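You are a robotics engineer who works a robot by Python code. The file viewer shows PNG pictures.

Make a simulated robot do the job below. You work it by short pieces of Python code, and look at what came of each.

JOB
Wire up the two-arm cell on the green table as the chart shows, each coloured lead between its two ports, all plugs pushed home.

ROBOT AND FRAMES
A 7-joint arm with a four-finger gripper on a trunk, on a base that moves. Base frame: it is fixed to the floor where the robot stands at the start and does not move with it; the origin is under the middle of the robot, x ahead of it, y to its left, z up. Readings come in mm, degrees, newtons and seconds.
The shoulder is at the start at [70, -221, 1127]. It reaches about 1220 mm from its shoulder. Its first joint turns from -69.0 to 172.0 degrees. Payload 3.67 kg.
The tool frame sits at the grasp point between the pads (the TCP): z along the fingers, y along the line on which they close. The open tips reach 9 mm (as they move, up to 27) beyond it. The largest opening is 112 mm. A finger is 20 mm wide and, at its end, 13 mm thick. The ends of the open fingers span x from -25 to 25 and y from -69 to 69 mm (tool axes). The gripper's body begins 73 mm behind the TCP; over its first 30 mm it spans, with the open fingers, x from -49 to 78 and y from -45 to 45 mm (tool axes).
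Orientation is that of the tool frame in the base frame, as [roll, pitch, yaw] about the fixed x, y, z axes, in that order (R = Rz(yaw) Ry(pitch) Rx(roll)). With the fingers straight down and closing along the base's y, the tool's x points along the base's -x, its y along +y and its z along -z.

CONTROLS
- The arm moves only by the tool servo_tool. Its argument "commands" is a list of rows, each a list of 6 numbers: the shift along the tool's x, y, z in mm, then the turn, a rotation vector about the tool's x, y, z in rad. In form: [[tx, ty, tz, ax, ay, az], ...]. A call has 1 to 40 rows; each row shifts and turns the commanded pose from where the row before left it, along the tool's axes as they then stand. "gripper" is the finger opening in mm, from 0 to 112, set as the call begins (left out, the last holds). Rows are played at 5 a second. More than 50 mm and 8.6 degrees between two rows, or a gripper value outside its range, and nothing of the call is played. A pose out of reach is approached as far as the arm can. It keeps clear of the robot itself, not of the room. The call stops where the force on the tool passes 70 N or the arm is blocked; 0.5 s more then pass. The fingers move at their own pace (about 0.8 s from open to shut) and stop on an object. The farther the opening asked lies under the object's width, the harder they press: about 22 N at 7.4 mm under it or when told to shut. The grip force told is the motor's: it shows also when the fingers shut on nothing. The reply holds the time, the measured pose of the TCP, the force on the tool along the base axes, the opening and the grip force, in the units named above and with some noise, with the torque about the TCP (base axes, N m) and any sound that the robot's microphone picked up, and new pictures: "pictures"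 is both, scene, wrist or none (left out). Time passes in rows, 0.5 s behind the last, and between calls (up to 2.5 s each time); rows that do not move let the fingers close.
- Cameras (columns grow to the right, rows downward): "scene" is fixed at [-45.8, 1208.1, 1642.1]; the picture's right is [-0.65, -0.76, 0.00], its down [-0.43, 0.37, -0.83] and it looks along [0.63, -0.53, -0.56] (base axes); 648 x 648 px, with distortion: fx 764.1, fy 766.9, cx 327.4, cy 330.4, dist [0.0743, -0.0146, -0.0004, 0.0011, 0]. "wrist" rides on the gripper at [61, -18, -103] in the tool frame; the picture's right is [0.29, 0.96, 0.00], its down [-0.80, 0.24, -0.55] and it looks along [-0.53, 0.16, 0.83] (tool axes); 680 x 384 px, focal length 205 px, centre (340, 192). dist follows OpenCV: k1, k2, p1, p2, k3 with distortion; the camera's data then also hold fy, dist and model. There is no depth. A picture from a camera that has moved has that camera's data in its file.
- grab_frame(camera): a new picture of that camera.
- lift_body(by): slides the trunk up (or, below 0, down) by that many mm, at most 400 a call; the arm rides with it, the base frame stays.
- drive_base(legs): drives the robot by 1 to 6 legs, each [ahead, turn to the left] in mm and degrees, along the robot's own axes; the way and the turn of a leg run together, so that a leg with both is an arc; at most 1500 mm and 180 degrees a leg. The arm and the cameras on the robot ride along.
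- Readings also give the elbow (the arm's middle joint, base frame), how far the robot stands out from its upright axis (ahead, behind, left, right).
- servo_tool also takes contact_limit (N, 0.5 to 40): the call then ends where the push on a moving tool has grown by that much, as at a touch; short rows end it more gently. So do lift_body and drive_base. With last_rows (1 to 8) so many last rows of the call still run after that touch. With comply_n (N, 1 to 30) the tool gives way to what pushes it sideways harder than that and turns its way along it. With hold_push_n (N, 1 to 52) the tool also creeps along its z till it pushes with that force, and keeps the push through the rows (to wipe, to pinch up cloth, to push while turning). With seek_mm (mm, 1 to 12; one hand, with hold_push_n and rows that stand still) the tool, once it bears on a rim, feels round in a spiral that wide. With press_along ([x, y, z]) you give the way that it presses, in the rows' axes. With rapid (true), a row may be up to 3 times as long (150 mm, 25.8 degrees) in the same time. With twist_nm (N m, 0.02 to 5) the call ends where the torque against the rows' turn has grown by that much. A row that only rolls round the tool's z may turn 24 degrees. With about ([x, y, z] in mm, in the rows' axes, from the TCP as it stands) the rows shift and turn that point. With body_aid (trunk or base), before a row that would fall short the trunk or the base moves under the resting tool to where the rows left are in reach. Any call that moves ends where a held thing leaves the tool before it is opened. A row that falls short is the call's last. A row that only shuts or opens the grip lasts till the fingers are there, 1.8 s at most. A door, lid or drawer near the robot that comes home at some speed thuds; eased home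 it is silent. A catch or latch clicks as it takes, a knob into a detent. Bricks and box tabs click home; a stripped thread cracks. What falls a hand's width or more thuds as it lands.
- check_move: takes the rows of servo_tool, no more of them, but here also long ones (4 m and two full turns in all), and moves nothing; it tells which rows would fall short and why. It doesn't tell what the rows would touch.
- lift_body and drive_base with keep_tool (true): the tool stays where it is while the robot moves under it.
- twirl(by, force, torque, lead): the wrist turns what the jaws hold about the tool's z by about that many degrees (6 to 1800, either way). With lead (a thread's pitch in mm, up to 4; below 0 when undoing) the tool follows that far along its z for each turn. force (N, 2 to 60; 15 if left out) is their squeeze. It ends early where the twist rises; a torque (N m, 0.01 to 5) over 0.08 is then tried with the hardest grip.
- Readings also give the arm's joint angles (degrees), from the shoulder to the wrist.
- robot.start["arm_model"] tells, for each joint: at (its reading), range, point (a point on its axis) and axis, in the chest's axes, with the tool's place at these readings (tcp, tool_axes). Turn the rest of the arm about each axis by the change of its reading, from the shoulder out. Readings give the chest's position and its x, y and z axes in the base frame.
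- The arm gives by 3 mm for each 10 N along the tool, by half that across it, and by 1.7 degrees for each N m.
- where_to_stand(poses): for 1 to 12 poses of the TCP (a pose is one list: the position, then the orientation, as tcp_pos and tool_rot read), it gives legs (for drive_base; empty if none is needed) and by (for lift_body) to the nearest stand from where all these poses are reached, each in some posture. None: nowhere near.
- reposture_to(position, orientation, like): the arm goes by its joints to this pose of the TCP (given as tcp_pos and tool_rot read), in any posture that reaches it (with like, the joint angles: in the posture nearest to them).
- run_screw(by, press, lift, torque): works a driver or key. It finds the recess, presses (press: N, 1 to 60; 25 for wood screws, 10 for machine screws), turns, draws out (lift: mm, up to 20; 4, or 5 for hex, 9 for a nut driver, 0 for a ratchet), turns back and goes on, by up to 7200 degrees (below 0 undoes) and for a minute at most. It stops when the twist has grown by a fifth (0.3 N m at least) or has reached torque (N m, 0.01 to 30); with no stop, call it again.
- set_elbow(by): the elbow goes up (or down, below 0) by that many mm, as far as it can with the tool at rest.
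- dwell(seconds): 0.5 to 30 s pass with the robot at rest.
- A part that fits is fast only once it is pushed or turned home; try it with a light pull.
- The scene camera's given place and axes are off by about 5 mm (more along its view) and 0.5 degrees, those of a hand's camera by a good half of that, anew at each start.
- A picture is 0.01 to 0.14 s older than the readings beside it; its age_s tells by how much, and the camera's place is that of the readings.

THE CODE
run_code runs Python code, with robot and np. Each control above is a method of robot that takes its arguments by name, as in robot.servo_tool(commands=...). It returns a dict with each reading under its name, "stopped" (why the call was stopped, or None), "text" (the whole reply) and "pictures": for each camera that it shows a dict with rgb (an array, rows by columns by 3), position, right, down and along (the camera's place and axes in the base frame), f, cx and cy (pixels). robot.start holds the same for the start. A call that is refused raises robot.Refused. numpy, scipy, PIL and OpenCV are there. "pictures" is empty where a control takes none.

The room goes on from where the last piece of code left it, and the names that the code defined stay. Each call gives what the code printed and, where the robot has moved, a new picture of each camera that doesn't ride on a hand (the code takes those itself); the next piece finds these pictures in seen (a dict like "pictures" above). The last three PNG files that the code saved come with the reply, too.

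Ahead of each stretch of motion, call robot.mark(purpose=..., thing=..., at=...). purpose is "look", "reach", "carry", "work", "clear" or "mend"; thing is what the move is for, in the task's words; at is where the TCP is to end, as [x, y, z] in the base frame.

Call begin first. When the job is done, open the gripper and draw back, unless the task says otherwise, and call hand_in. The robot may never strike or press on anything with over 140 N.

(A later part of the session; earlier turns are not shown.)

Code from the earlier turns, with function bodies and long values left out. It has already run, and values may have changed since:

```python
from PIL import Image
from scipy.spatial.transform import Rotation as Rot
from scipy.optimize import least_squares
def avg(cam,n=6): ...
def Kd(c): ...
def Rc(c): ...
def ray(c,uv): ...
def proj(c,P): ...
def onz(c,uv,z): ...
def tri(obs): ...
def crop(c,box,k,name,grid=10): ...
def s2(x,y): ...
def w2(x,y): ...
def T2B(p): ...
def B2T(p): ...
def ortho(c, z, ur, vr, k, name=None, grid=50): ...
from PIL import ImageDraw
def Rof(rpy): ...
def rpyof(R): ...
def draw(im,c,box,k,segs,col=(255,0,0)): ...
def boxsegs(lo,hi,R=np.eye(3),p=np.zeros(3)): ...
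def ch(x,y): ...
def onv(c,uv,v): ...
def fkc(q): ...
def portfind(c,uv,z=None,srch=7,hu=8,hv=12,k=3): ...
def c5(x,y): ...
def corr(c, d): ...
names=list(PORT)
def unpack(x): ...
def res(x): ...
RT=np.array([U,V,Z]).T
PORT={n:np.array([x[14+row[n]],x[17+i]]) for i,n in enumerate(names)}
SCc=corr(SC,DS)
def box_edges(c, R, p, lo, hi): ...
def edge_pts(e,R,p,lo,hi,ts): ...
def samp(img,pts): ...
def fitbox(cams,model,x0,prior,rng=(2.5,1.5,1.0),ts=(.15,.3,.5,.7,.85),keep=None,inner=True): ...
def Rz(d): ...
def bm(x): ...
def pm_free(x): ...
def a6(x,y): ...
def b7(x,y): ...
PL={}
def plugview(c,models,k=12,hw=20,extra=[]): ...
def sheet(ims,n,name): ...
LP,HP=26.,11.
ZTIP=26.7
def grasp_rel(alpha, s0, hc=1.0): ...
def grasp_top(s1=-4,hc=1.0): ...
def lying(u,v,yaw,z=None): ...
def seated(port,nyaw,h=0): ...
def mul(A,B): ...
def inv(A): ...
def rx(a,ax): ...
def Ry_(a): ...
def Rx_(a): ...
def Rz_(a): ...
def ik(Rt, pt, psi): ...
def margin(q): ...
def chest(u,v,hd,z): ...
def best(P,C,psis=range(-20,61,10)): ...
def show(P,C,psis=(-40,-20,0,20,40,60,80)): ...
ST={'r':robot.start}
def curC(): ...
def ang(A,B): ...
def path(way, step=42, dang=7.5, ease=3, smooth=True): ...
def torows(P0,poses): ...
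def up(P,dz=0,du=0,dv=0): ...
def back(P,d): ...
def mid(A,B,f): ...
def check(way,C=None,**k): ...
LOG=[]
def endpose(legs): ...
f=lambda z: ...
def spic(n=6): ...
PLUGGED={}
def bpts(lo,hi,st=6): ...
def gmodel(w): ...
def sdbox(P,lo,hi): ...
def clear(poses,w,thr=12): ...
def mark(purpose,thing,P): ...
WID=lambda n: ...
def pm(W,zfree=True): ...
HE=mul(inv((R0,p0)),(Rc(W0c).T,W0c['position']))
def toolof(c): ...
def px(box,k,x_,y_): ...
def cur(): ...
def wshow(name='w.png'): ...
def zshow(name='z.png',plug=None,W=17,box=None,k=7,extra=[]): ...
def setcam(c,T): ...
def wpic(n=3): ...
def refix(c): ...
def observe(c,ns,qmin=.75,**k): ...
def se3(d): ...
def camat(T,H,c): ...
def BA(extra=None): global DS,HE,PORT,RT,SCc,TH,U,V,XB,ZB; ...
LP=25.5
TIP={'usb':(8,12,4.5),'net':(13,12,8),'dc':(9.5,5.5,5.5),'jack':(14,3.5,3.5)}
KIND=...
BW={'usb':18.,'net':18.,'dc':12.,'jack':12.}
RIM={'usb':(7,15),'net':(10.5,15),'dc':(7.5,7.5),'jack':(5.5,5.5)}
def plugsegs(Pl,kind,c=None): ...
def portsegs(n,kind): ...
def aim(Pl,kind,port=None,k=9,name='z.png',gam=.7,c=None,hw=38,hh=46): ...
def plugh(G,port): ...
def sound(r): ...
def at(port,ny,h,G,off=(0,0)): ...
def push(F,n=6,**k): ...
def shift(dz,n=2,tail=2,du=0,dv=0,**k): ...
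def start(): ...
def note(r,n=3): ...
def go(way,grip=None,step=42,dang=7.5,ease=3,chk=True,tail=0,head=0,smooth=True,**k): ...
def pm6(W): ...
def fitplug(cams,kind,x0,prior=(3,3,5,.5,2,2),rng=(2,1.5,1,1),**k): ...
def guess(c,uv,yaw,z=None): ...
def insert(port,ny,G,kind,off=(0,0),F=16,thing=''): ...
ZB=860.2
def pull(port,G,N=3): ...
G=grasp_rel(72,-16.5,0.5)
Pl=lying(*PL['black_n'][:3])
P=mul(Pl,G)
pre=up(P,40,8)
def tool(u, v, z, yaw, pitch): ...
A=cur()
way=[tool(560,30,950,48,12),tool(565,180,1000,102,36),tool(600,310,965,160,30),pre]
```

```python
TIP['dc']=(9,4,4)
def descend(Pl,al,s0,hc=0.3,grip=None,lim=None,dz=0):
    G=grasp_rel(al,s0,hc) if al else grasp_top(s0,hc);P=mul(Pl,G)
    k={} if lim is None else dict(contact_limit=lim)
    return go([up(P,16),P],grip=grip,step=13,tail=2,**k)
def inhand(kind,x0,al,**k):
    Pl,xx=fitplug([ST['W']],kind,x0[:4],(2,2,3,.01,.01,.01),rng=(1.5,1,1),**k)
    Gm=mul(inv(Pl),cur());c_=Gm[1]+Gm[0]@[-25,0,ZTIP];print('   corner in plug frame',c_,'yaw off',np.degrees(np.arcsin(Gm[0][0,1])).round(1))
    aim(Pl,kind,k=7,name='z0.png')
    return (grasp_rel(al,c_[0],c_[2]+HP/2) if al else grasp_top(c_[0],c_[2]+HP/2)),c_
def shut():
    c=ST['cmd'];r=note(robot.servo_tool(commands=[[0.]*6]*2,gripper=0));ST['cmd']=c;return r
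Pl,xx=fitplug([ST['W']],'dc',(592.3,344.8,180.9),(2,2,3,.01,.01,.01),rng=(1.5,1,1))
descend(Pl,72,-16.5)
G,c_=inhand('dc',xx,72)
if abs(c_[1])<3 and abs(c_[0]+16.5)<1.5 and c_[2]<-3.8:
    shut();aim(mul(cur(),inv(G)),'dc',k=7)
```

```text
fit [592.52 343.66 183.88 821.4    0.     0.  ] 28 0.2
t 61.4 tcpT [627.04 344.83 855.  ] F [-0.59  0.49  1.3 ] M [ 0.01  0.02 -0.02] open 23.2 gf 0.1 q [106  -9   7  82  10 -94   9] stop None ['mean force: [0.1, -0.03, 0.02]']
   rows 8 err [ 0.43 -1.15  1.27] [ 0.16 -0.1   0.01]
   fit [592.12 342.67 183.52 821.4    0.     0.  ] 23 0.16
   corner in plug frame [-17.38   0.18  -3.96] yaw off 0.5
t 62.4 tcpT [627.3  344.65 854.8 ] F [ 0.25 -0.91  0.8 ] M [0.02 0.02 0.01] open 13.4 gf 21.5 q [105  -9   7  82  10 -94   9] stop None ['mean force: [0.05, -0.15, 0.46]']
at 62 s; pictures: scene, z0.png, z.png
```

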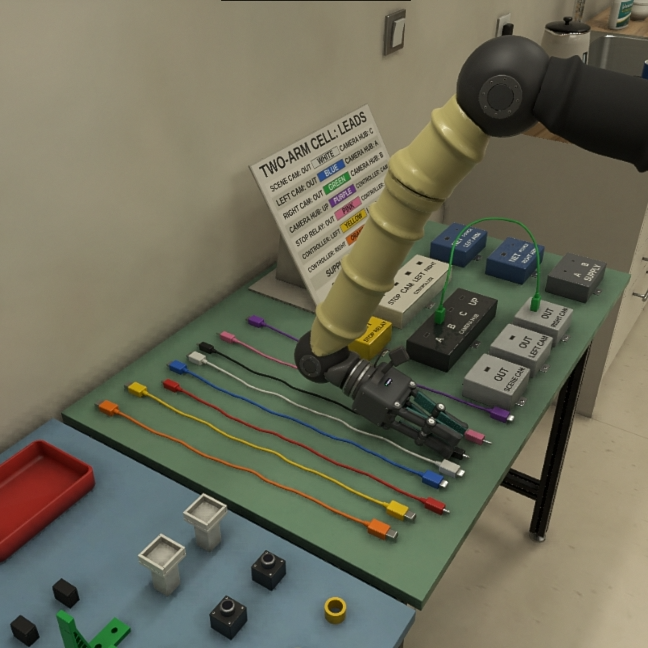

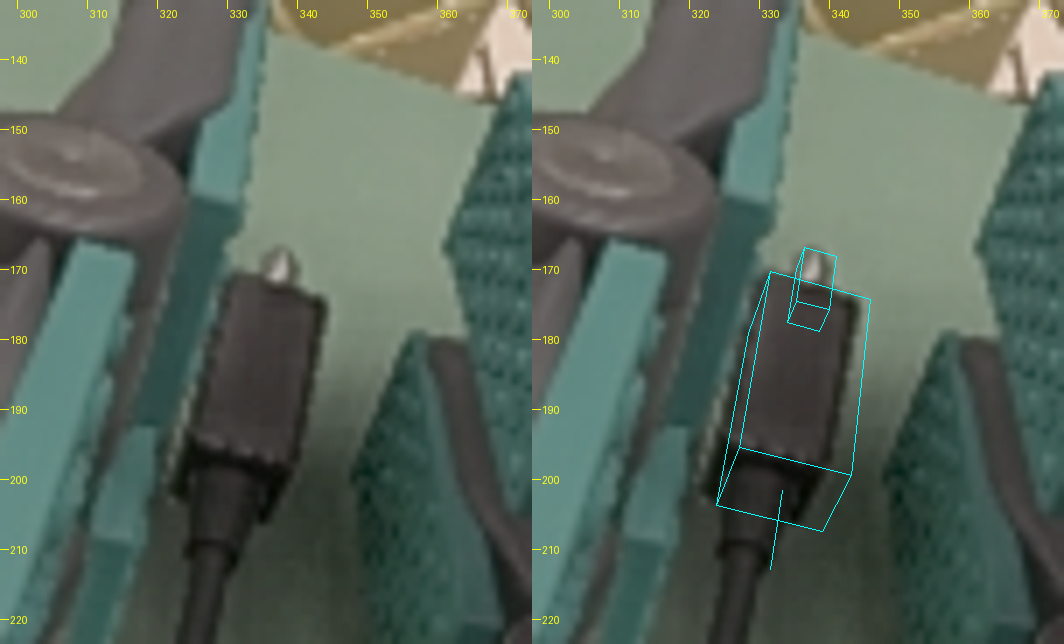

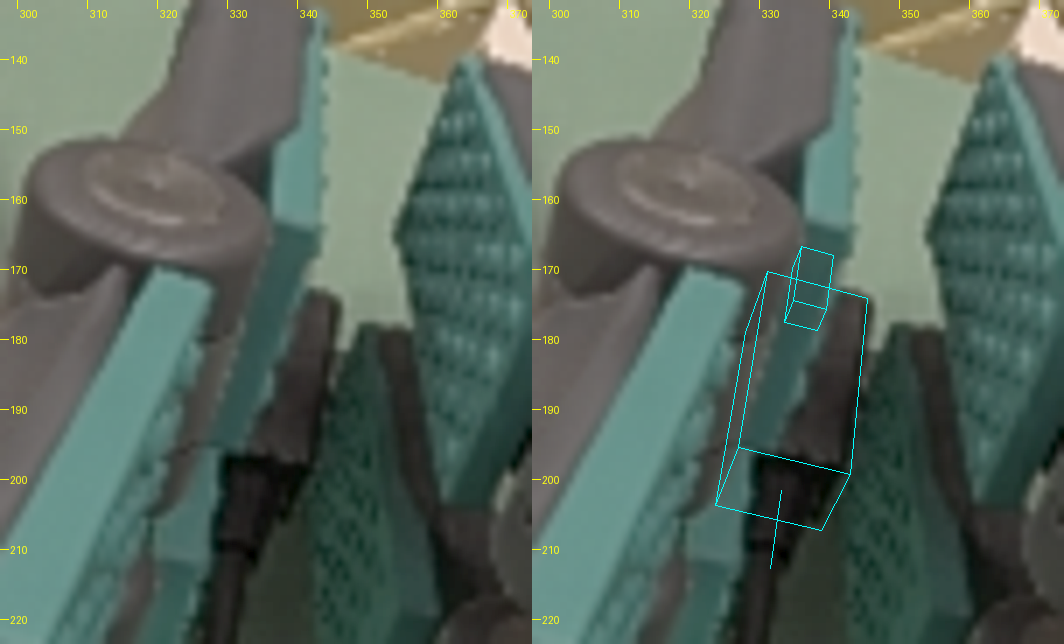

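```python
BW['dc']=BW['jack']=13.
way=[up(cur(),45,3),tool(680,345,1010,184,22),tool(790,325,1185,220,45),tool(850,250,1300,265,62)]
mark('carry','black lead to RIGHT ARM POWER',at('Rpow',240,0,G))
go(way,step=28,dang=6,ease=5)
wshow()
```

```text
t 67.9 tcpT [ 848.25  250.18 1299.8 ] F [-0.95 -0.03  0.5 ] M [ 0.04 -0.03 -0.02] open 13.4 gf 21.5 q [146   3  21  84 -39 -83 -50] stop None []
   rows 26 err [-1.75  0.18 -0.2 ] [-0.03  0.1   0.05]
at 70 s; pictures: scene, w.png
```

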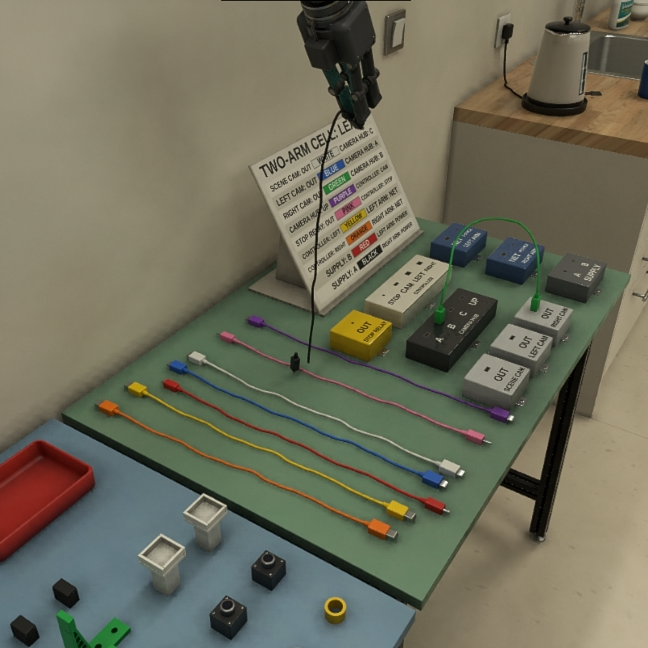

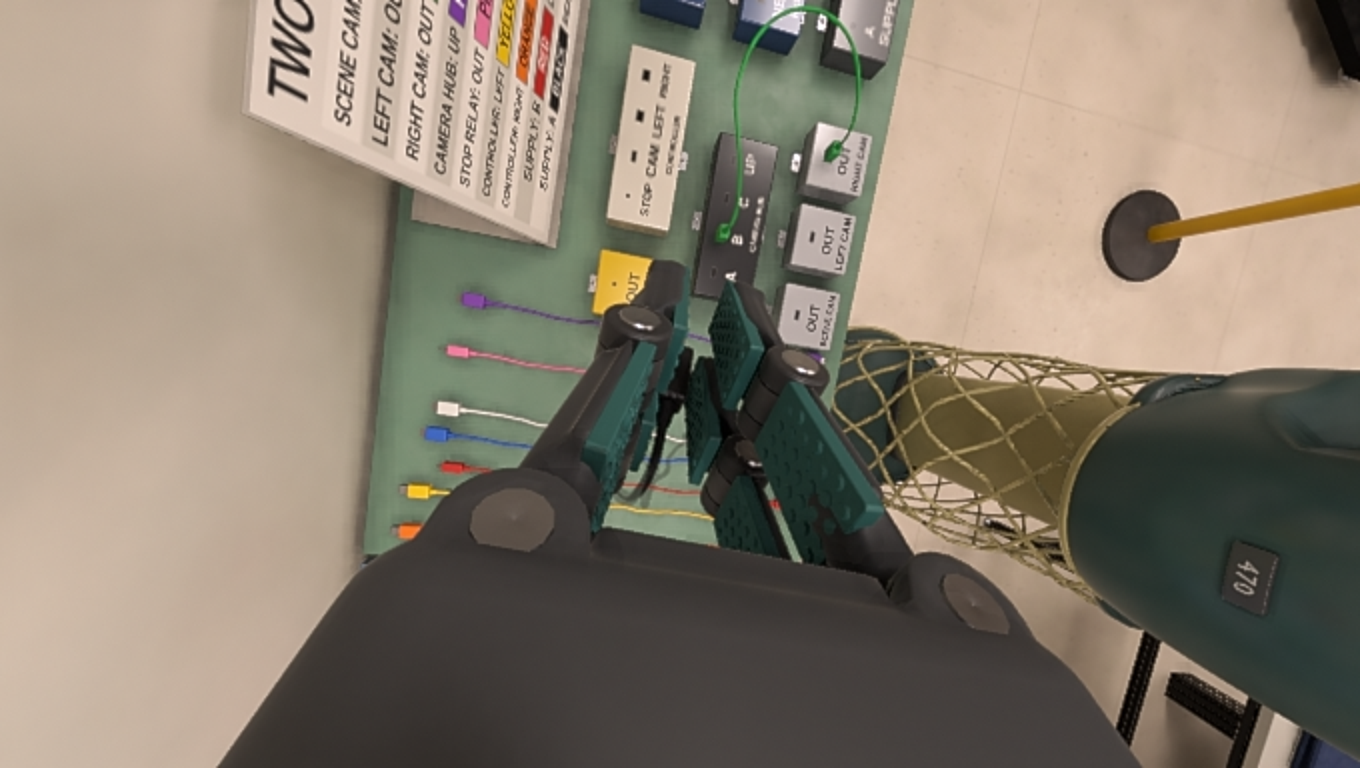

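```python
ims=[];c=ST['cmd']
for i in range(6):
    S=spic(1);ims.append(crop(S,(240,300,360,420),4,None,20))
    if i<5: r=robot.dwell(seconds=0.5);print(r['clock'],end=' ')
note(r);ST['cmd']=c
sheet(ims,3,'a.png')
```

```text
73.7 75.2 76.5 78.0 79.4 t 79.4 tcpT [ 848.91  249.25 1299.9 ] F [-0.63 -0.02  0.3 ] M [-0.02 -0.03 -0.01] open 13.4 gf 21.9 q [146   3  21  84 -39 -83 -50] stop None ['mean force: [-0.01, -0.35, -0.38]']
at 82 s; pictures: scene, a.png
```

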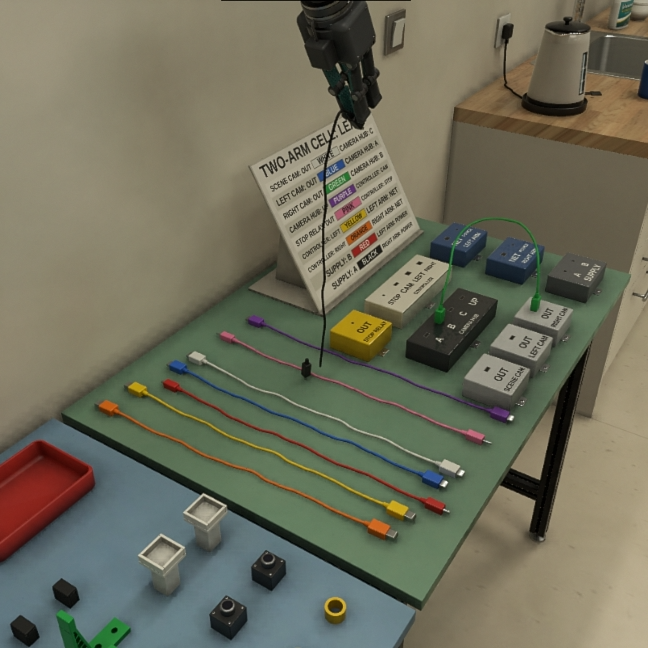

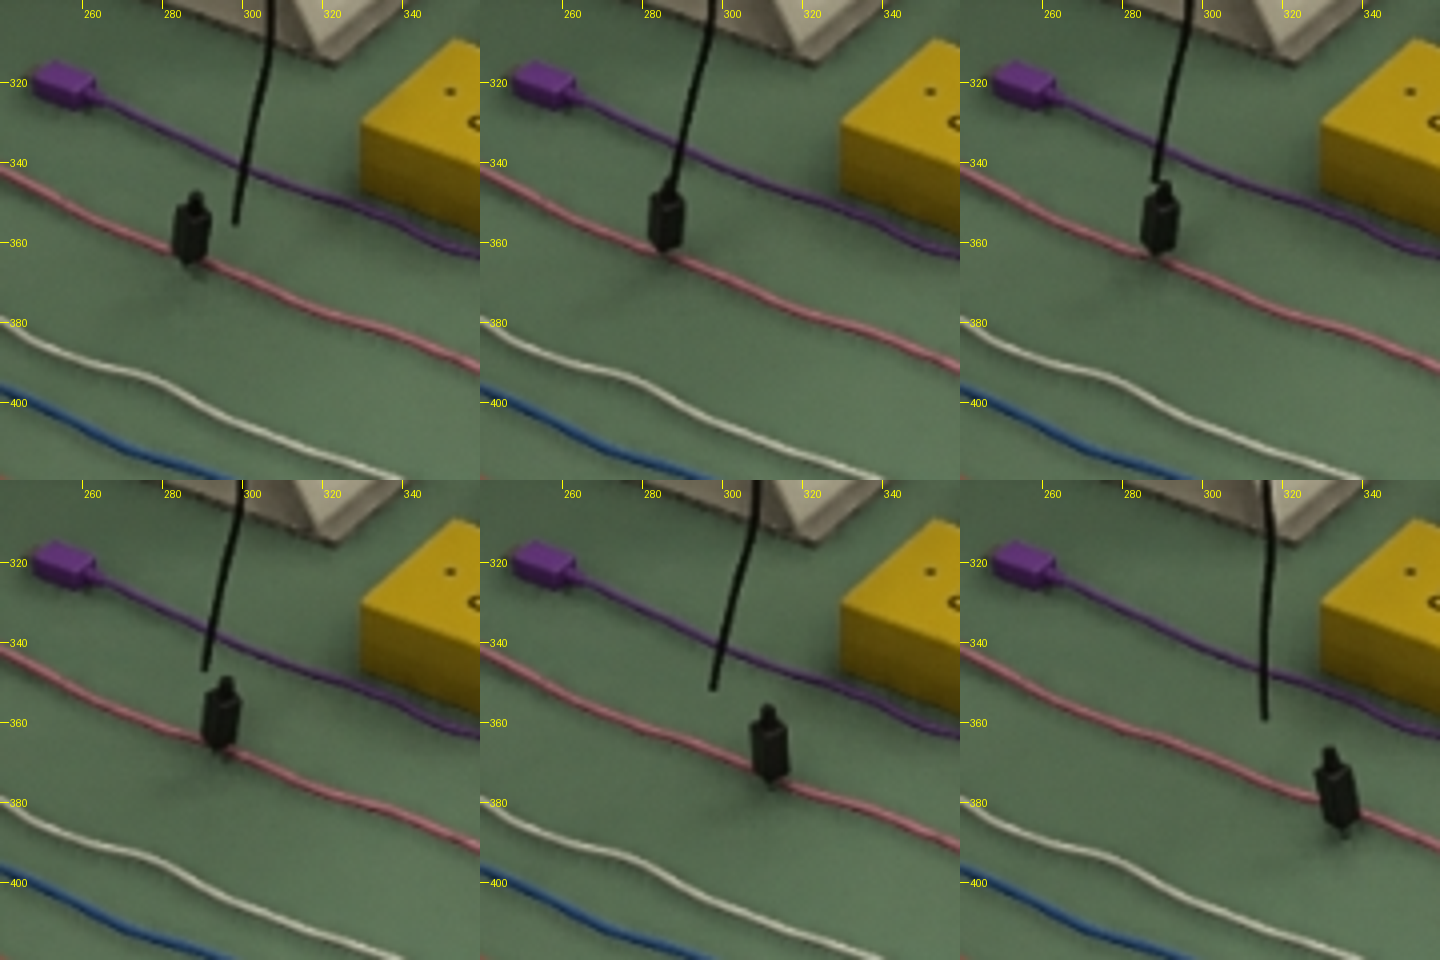

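```python
Pl=mul(cur(),inv(G));bk=Pl[1]-Pl[0][:,0]*LP;print('held back',B2T(bk),'axis',B2T(Pl[0][:,0]))
def onu(c,uv,u):
    r_=B2T(ray(c,uv));p_=B2T(c['position']);return p_+r_*(u-p_[0])/r_[0]
for uv in[(286,353.5),(287,357),(289,354),(294.5,359),(311.5,366),(333.5,377.5)]:
    print(uv,[onv(SCc,uv,v).round() for v in(310,325,340)])
S=spic(1);crop(S,(280,80,400,400),4,'a.png',20)
print([proj(SCc,bk+T2B([6,dv,-dz])).round() for dv in(60,80) for dz in(100,250,410)])
```

```text
held back [ 850.03  261.69 1273.01] axis [-0.06 -0.72 -0.69]
(286, 353.5) [array([942., 310., 853.]), array([930., 325., 867.]), array([919., 340., 880.])]
(287, 357) [array([940., 310., 847.]), array([929., 325., 860.]), array([918., 340., 874.])]
(289, 354) [array([935., 310., 855.]), array([924., 325., 868.]), array([913., 340., 882.])]
(294.5, 359) [array([924., 310., 849.]), array([913., 325., 862.]), array([902., 340., 876.])]
(311.5, 366) [array([888., 310., 848.]), array([878., 325., 862.]), array([868., 340., 876.])]
(333.5, 377.5) [array([844., 310., 843.]), array([834., 325., 857.]), array([825., 340., 870.])]
[array([324., 196.]), array([324., 286.]), array([324., 369.]), array([317., 201.]), array([317., 292.]), array([317., 375.])]
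at 85 s; pictures: a.png
```

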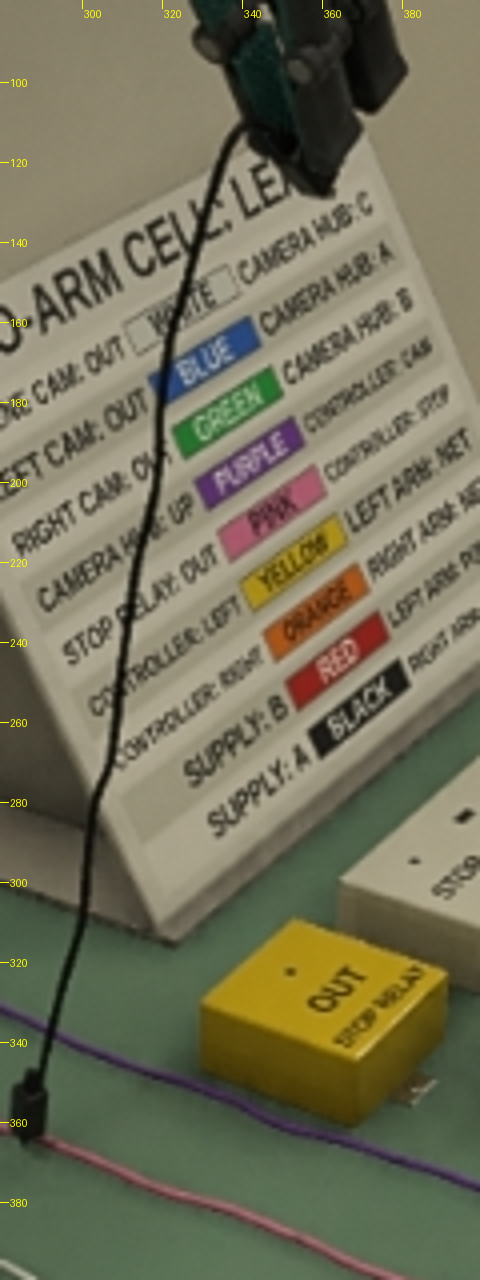

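```python
mark('mend','black lead: stop its swing',up(cur(),-22))
go([up(start(),-22)],step=2.5,ease=1,tail=3)
S=spic(1);crop(S,(260,280,400,420),6,'a.png',20)
```

```text
t 88.3 tcpT [ 849.11  248.88 1276.8 ] F [-0.12 -0.07  0.3 ] M [-0.02  0.04 -0.02] open 13.4 gf 21.6 q [145   3  20  85 -39 -81 -49] stop None ['mean force: [0.06, 0.0, -0.25]']
   rows 12 err [-0.01 -1.21 -1.1 ] [-0.16  0.25  0.11]
at 88 s; pictures: scene, a.png
```

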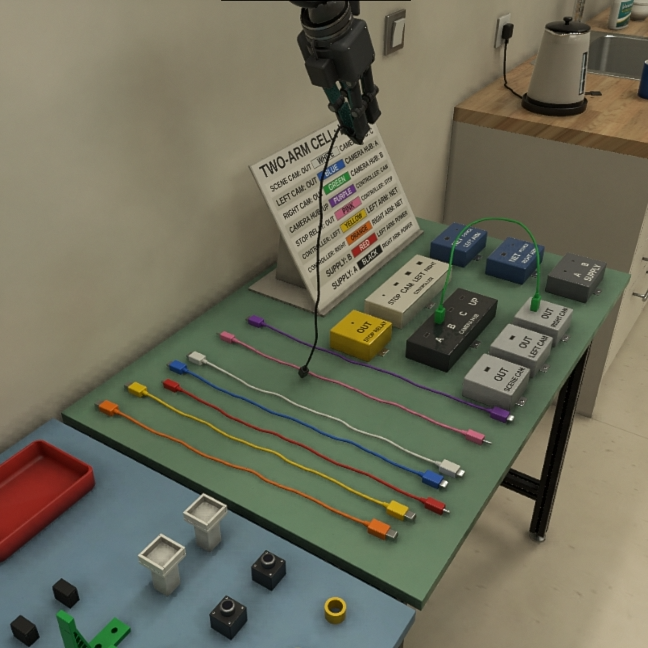

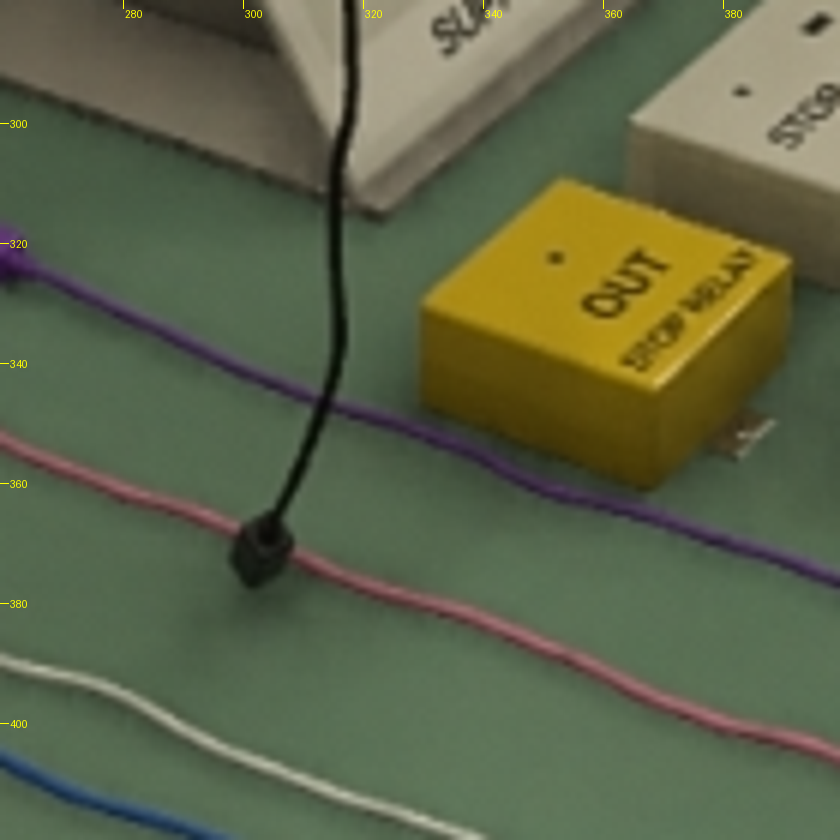

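```python
S=spic(8);im=crop(S,(285,335,330,395),18,None,5);Image.fromarray((255*(np.array(im)/255.)**.55).astype(np.uint8)).save('a.png');wshow()
print([B2T(onz(S,(303,371),z)).round() for z in(830,840,850)])
```

```text
[array([906., 310., 830.]), array([899., 320., 840.]), array([891., 331., 850.])]
at 88 s; pictures: a.png, w.png
```

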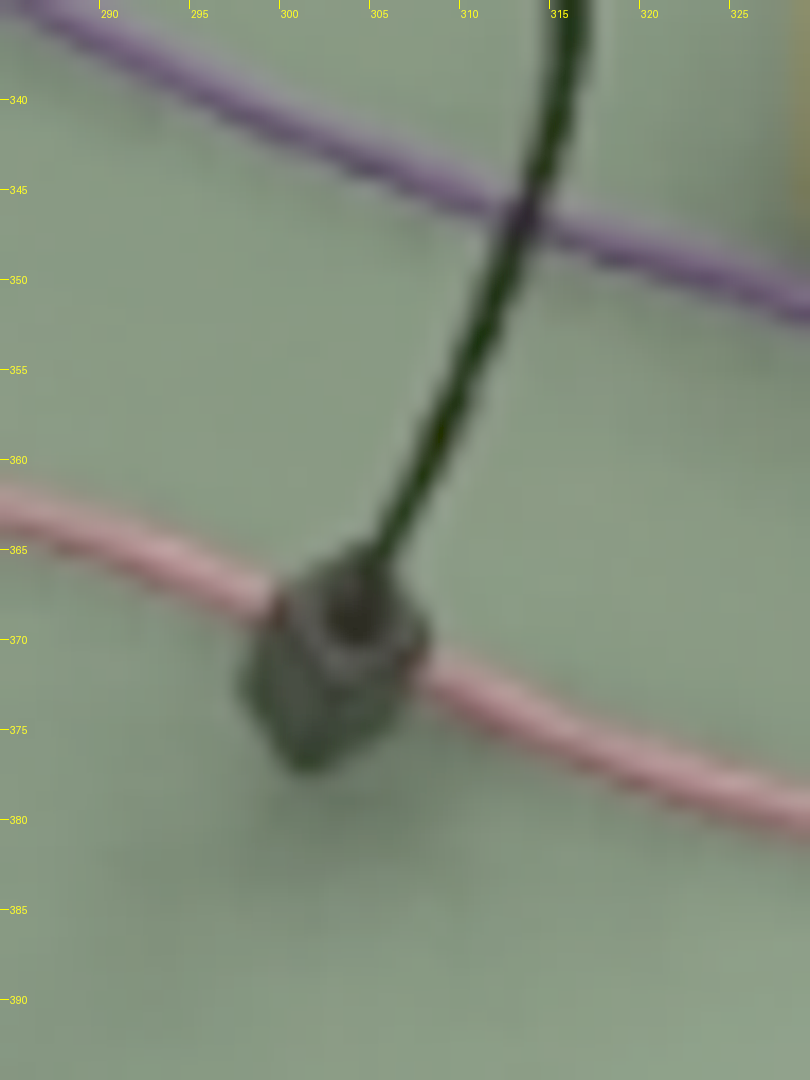

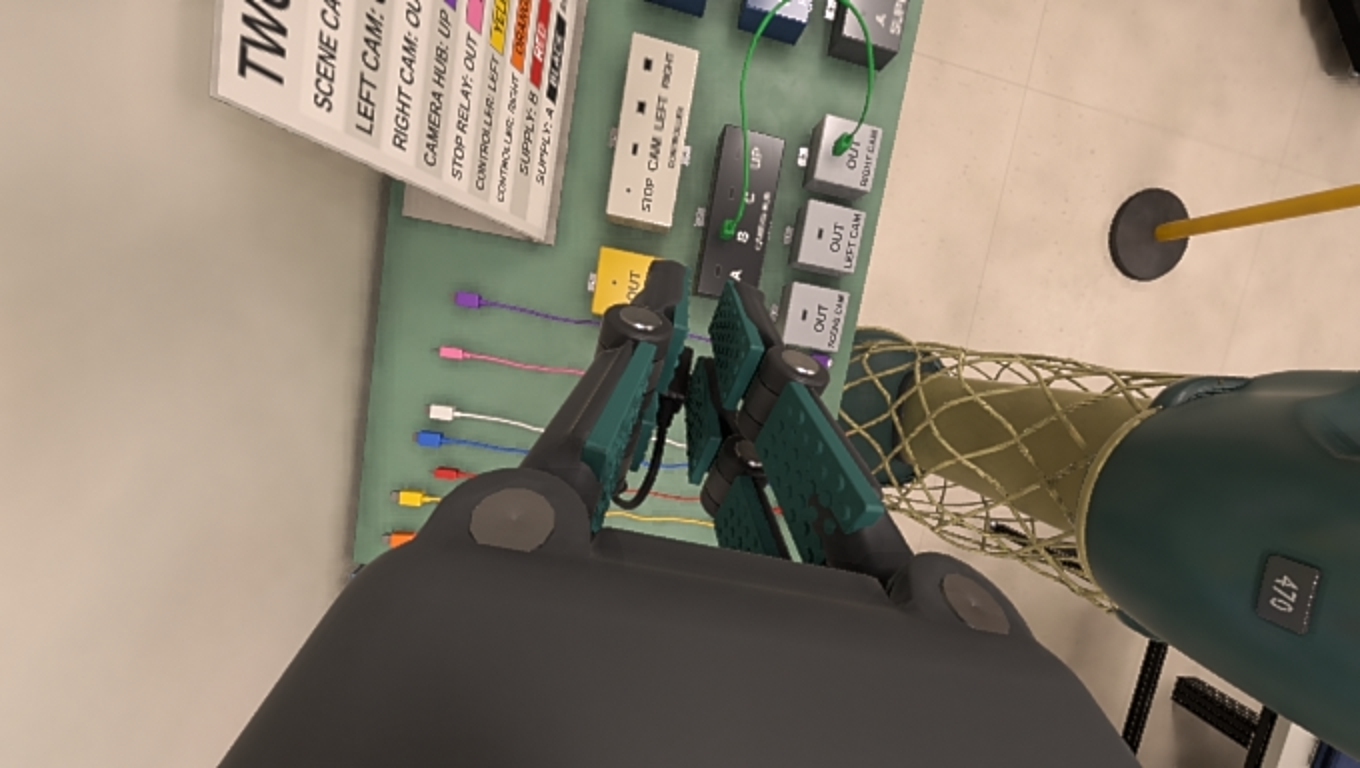

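```python
def gops(ps,**k):
    rows=torows(start(),ps);assert len(rows)<=40,len(rows)
    t=robot.check_move(commands=rows)['text']
    if not t.startswith('every row'): print('NOT MOVED',len(rows),t);return None
    r=note(robot.servo_tool(commands=rows,**k));print('   rows',len(rows),'err',B2T(cur()[1]-ps[-1][1]))
    if r['stopped'] is None: ST['cmd']=mid(ps[-1],cur(),.5)
    return r
def glide(A,B,n,m=6.4):
    # straight move, speeding up and slowing down over one swing period each
    t=np.linspace(0,n,n*50+1);v=np.minimum(1,np.minimum(t,n-t)/m);s_=np.cumsum(v);s_/=s_[-1]
    return [mid(A,B,float(s_[50*(i+1)])) for i in range(n)]
A=start();B=(A[0],T2B([876,243,1304]));Cc=(A[0],T2B([848,-25,1340]))
ps=glide(A,B,11,3);g=glide(B,Cc,20)
g=[(R,np.r_[p[:2],1304+36*np.sin(min(1,(i+1)/8)*np.pi/2)**2]) for i,(R,p) in enumerate(g)]
mark('carry','black lead to RIGHT ARM POWER',at('Rpow',265,0,G))
gops(ps+g)
S=spic(1);crop(S,(340,200,480,340),6,'a.png',20)
print([proj(SCc,T2B([873,47,z])).round() for z in(860,875,897)])
```

```text
t 94.8 tcpT [ 848.03  -27.47 1339.3 ] F [-0.39 -0.61 -0.1 ] M [ 0.01 -0.01 -0.03] open 13.4 gf 22.0 q [154  20   9  87 -50 -80 -64] stop None []
   rows 31 err [ 0.03 -2.47 -0.7 ]
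[array([394., 295.]), array([395., 288.]), array([396., 278.])]
at 95 s; pictures: scene, a.png
```

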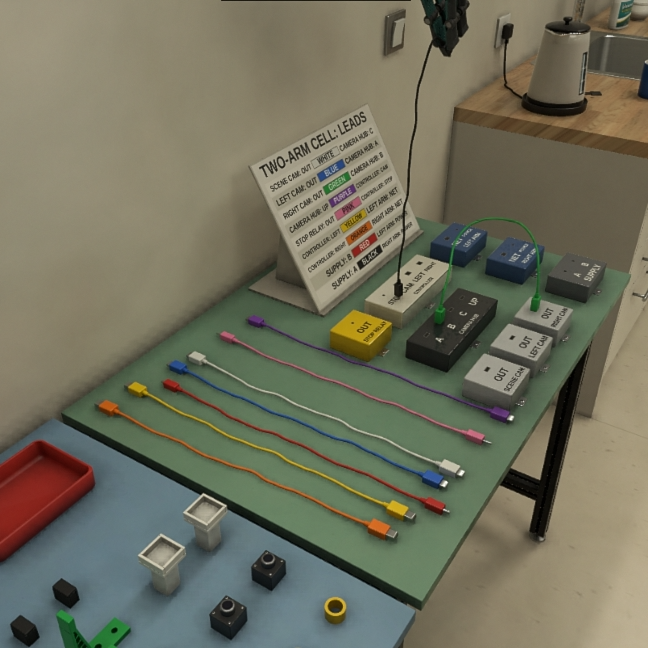

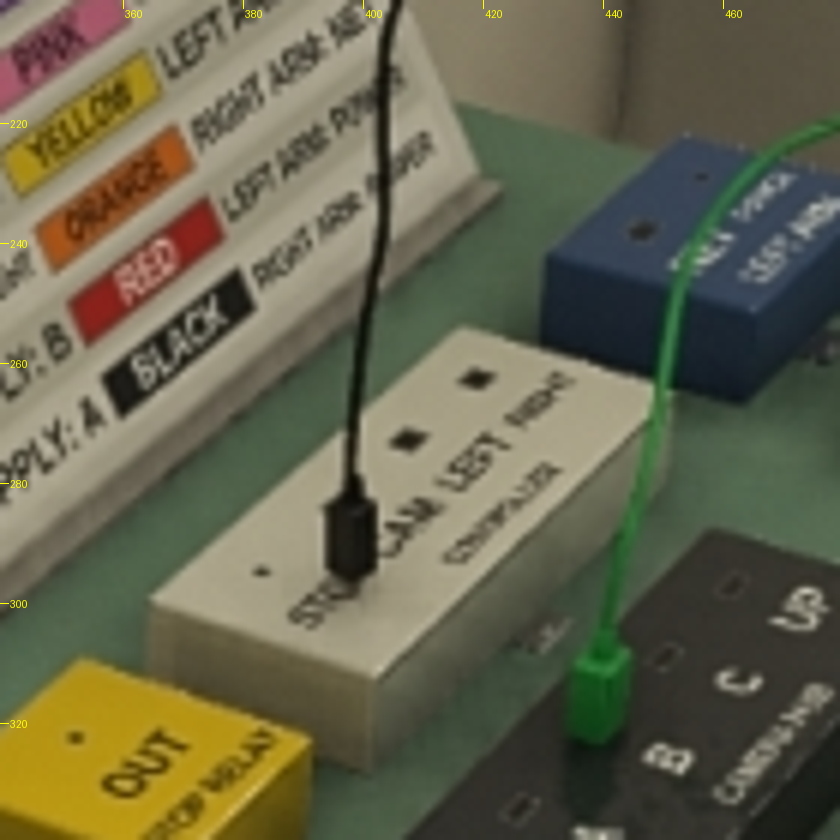

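```python
NY=275
P=at('Rpow',NY,22,G)
way=[tool(868,-85,1300,267,64),tool(872,-195,1215,270,72),tool(825,-280,1070,275,90),up(P,45,6),P]
print(clear(path([cur()]+way)+[at('Rpow',NY,1.2,G)],13,15),B2T(P[1]))
go(way,step=26,dang=6,ease=4)
wshow();aim(mul(cur(),inv(G)),'dc','Rpow');S=spic();aim(mul(cur(),inv(G)),'dc','Rpow',c=S,name='s.png',k=14,hw=22,hh=22)
```

```text
{('finger', 'Rarm'): 6.9} [ 764.52 -299.67  917.25]
t 101.1 tcpT [ 765.7  -294.58  916.7 ] F [ 0.01 -0.32 -0.2 ] M [0.02 0.01 0.  ] open 13.4 gf 22.2 q [ 136   67    9   82  -44  -61 -104] stop None []
   rows 25 err [ 1.19  5.08 -0.55] [-0.08 -0.2   0.05]
at 101 s; pictures: scene, w.png, z.png, s.png
```

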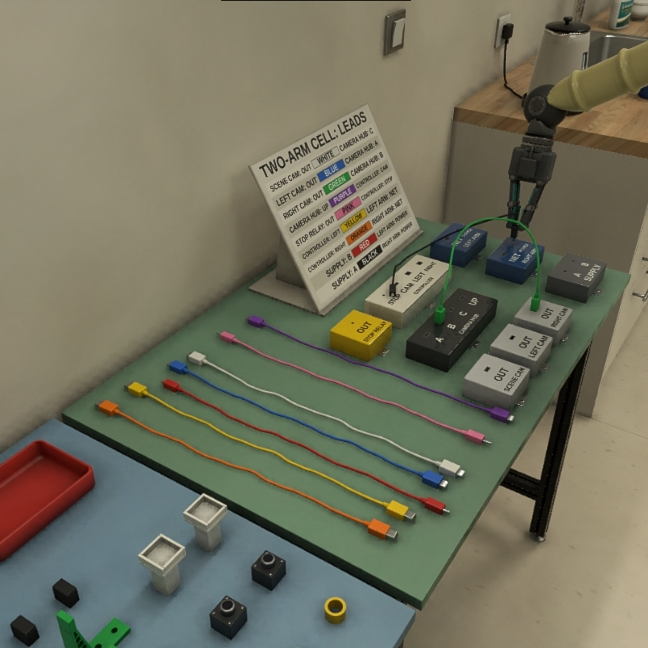

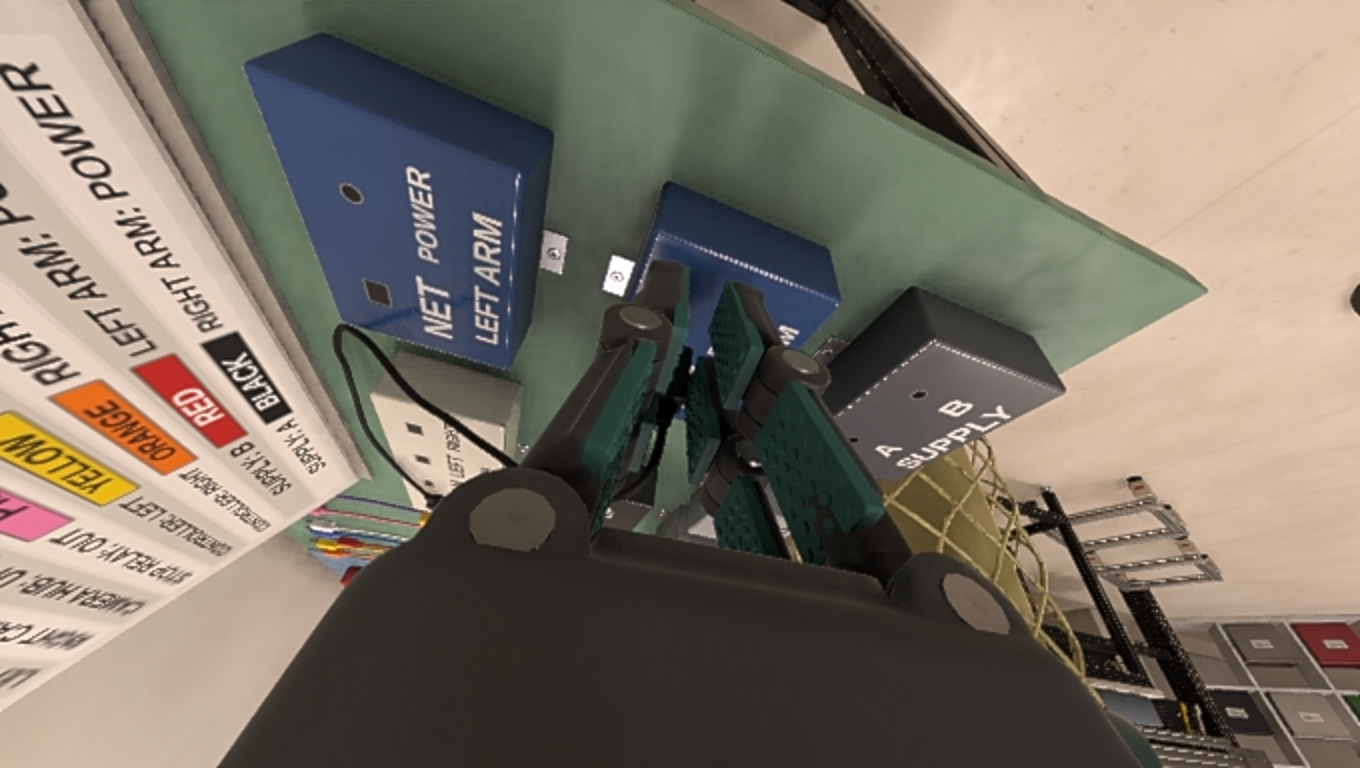

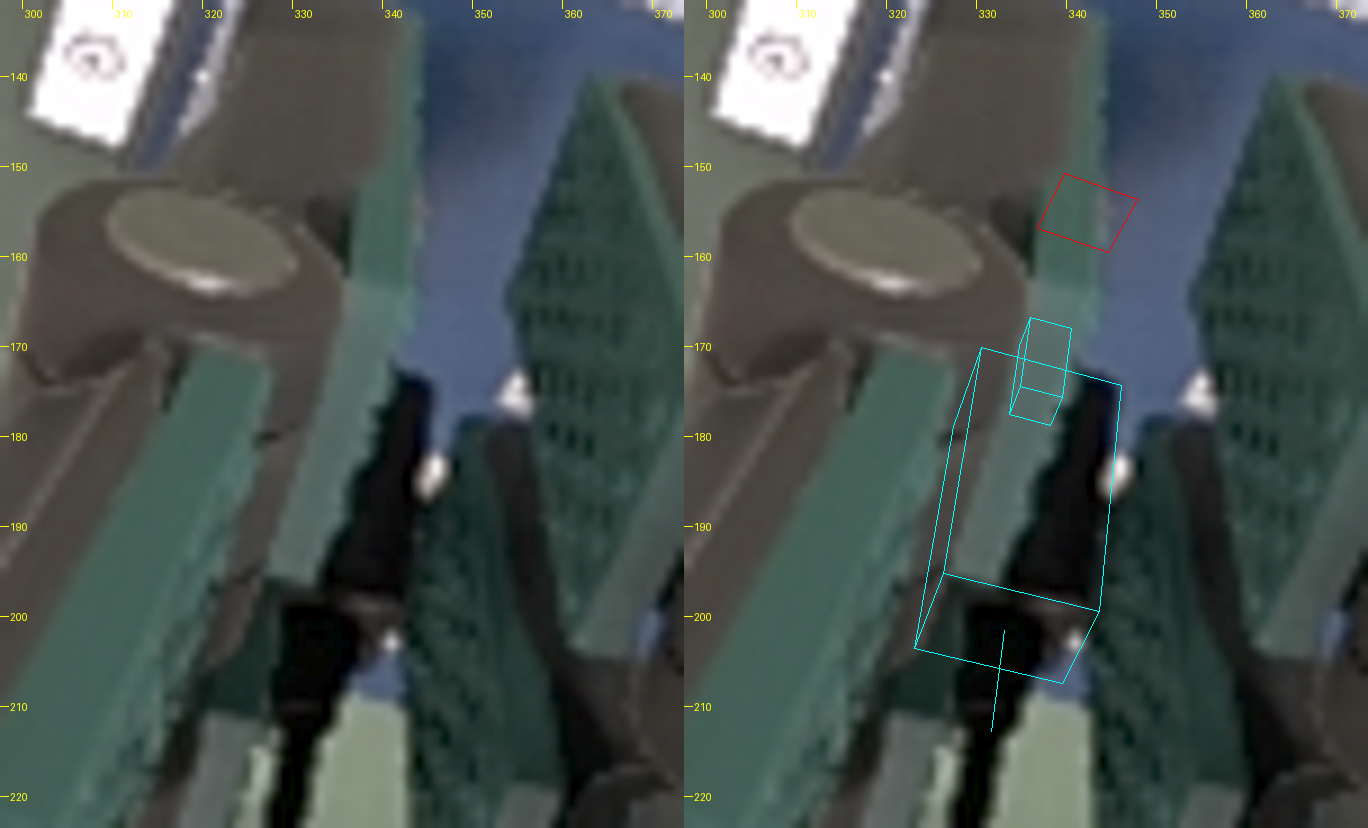

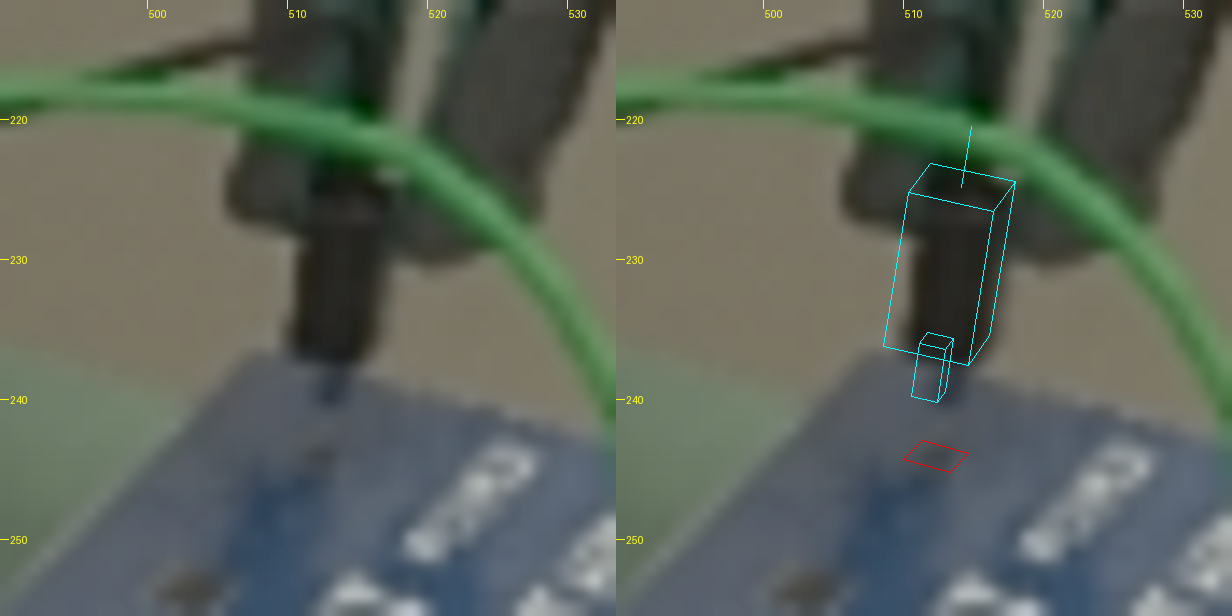

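```python
PK={n:('dc' if n in('supA','supB','Rpow','Lpow') else 'jack' if n in('relay','stop') else 'net' if n in('left','right','Rnet','Lnet') else 'usb') for n in names}
def register(ns,c=None,qmin=.7,srch=6,show=True,manual={},setcur=True):
    c=c or ST['W'];o={};ims=[]
    for n in ns:
        a,b=RIM[PK[n]];f_=portfind(c,PORT[n],srch=srch,hu=int(a/2+3),hv=int(b/2+3))
        ok=f_[2]>qmin
        if n in manual: f_=(np.array(manual[n]),proj(c,T2B([*manual[n],ZB])),1);ok=True
        if ok: o[n]=f_[1]
        print('  ',n,f_[0]-PORT[n],round(f_[2],2),'' if ok else 'dropped')
        im=ortho(c,ZB,(f_[0][0]-14,f_[0][0]+14),(f_[0][1]-14,f_[0][1]+14),7,None,0);d=ImageDraw.Draw(im)
        d.rectangle([98-b*3.5,98-a*3.5,98+b*3.5,98+a*3.5],outline=(255,0,0) if ok else (0,0,255));d.text((2,2),n,fill=(255,255,0));ims.append(im)
    if show: sheet(ims,6,'reg.png')
    T=c['tool']
    def Tx(x): return Rot.from_rotvec(np.radians(x[3:])).as_matrix()@T[0],T[1]+T2B(x[:3])
    def res(x):
        cw=camat(Tx(x),HE,c)
        return np.r_[((np.atleast_2d(proj(cw,np.array([T2B([*PORT[k],ZB]) for k in o])))-np.array(list(o.values())))/.3).ravel(),x[:3]/[2.5,2.5,.8],x[3:]/[.15,.15,.25]]
    s_=least_squares(res,np.zeros(6),loss='soft_l1');print('   correction',s_.x,'res',(s_.fun[:-6]*.3).round(1))
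    c2=setcam(c,Tx(s_.x));c2['ports']=o;c2['tool0']=c.get('tool0',T)
    if setcur: ST['W']=c2;ST['cmd']=None
    return c2
c2=register(['Lpow','Lnet','supB','supA','right','left'])
aim(mul(cur(),inv(G)),'dc','Rpow');aim(mul(cur(),inv(G)),'dc','Rpow',c=S,name='s.png',k=14,hw=22,hh=22)
plugh(G,'Rpow')
for c in LOG[-12:]:
    r=c['r'];q=np.array(r['joint angles']);pc,Rk=fkc(q)[:2];Cc=(np.array(r['chest axes']).T,np.array(r['chest position']))
    print(r['clock'],r['robot x, y, heading'],r['chest position'],round(np.degrees(np.arctan2(Cc[0][1,0],Cc[0][0,0])),2),B2T(Cc[1]+Cc[0]@pc-r['tcp_pos']))
```

```text
Lpow [0.99 0.21] 0.89 
   Lnet [ 1.21 -0.  ] 0.94 
   supB [1.82 0.58] 0.94 
   supA [ 1.62 -0.01] 0.84 
   right [ 1.42 -1.38] 0.99 
   left [ 1.6  -1.45] 0.97 
   correction [-1.06 -0.68  0.3   0.06  0.07  0.16] res [-0.1 -0.2  0.1 -0.   0.1  0.  -0.4  0.1  0.1  0.2  0.1  0.1]
   plug face rel. port [-0.04  4.56 21.89]
49.0 [-49.3, 345.5, 22.2] [-53.3, 346.3, 1250.5] 22.07 [-0.45  0.31  0.28]
49.9 [-49.3, 345.5, 22.2] [-52.7, 346.0, 1250.6] 22.07 [-1.37  0.69  0.14]
50.8 [-49.3, 345.5, 22.2] [-51.5, 345.3, 1249.2] 22.07 [-0.03 -0.4   0.04]
53.4 [-49.3, 345.5, 22.2] [-52.0, 345.5, 1249.3] 22.08 [ 0.16 -0.73 -0.19]
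59.2 [-49.3, 345.5, 22.2] [-52.0, 345.6, 1249.1] 22.07 [-0.98  0.6  -0.32]
61.4 [-49.3, 345.5, 22.2] [-52.9, 345.6, 1246.9] 22.07 [-1.45  0.72 -0.41]
62.4 [-49.3, 345.5, 22.2] [-52.9, 345.6, 1246.9] 22.07 [-1.51  1.07 -1.06]
67.9 [-49.3, 345.5, 22.2] [-53.0, 345.1, 1246.9] 22.07 [-0.28 -0.87 -0.1 ]
79.4 [-49.3, 345.5, 22.2] [-52.9, 345.5, 1246.9] 22.07 [-0.47  0.24  0.49]
88.3 [-49.3, 345.5, 22.2] [-52.9, 345.4, 1246.9] 22.07 [ 0.39 -0.44  0.16]
94.8 [-49.3, 345.5, 22.2] [-52.9, 345.8, 1250.9] 22.07 [-1.42  2.12  1.35]
101.1 [-49.3, 345.4, 22.2] [-46.1, 331.3, 1251.4] 22.07 [-0.48 -1.71  0.04]
at 101 s; pictures: reg.png, z.png, s.png
```

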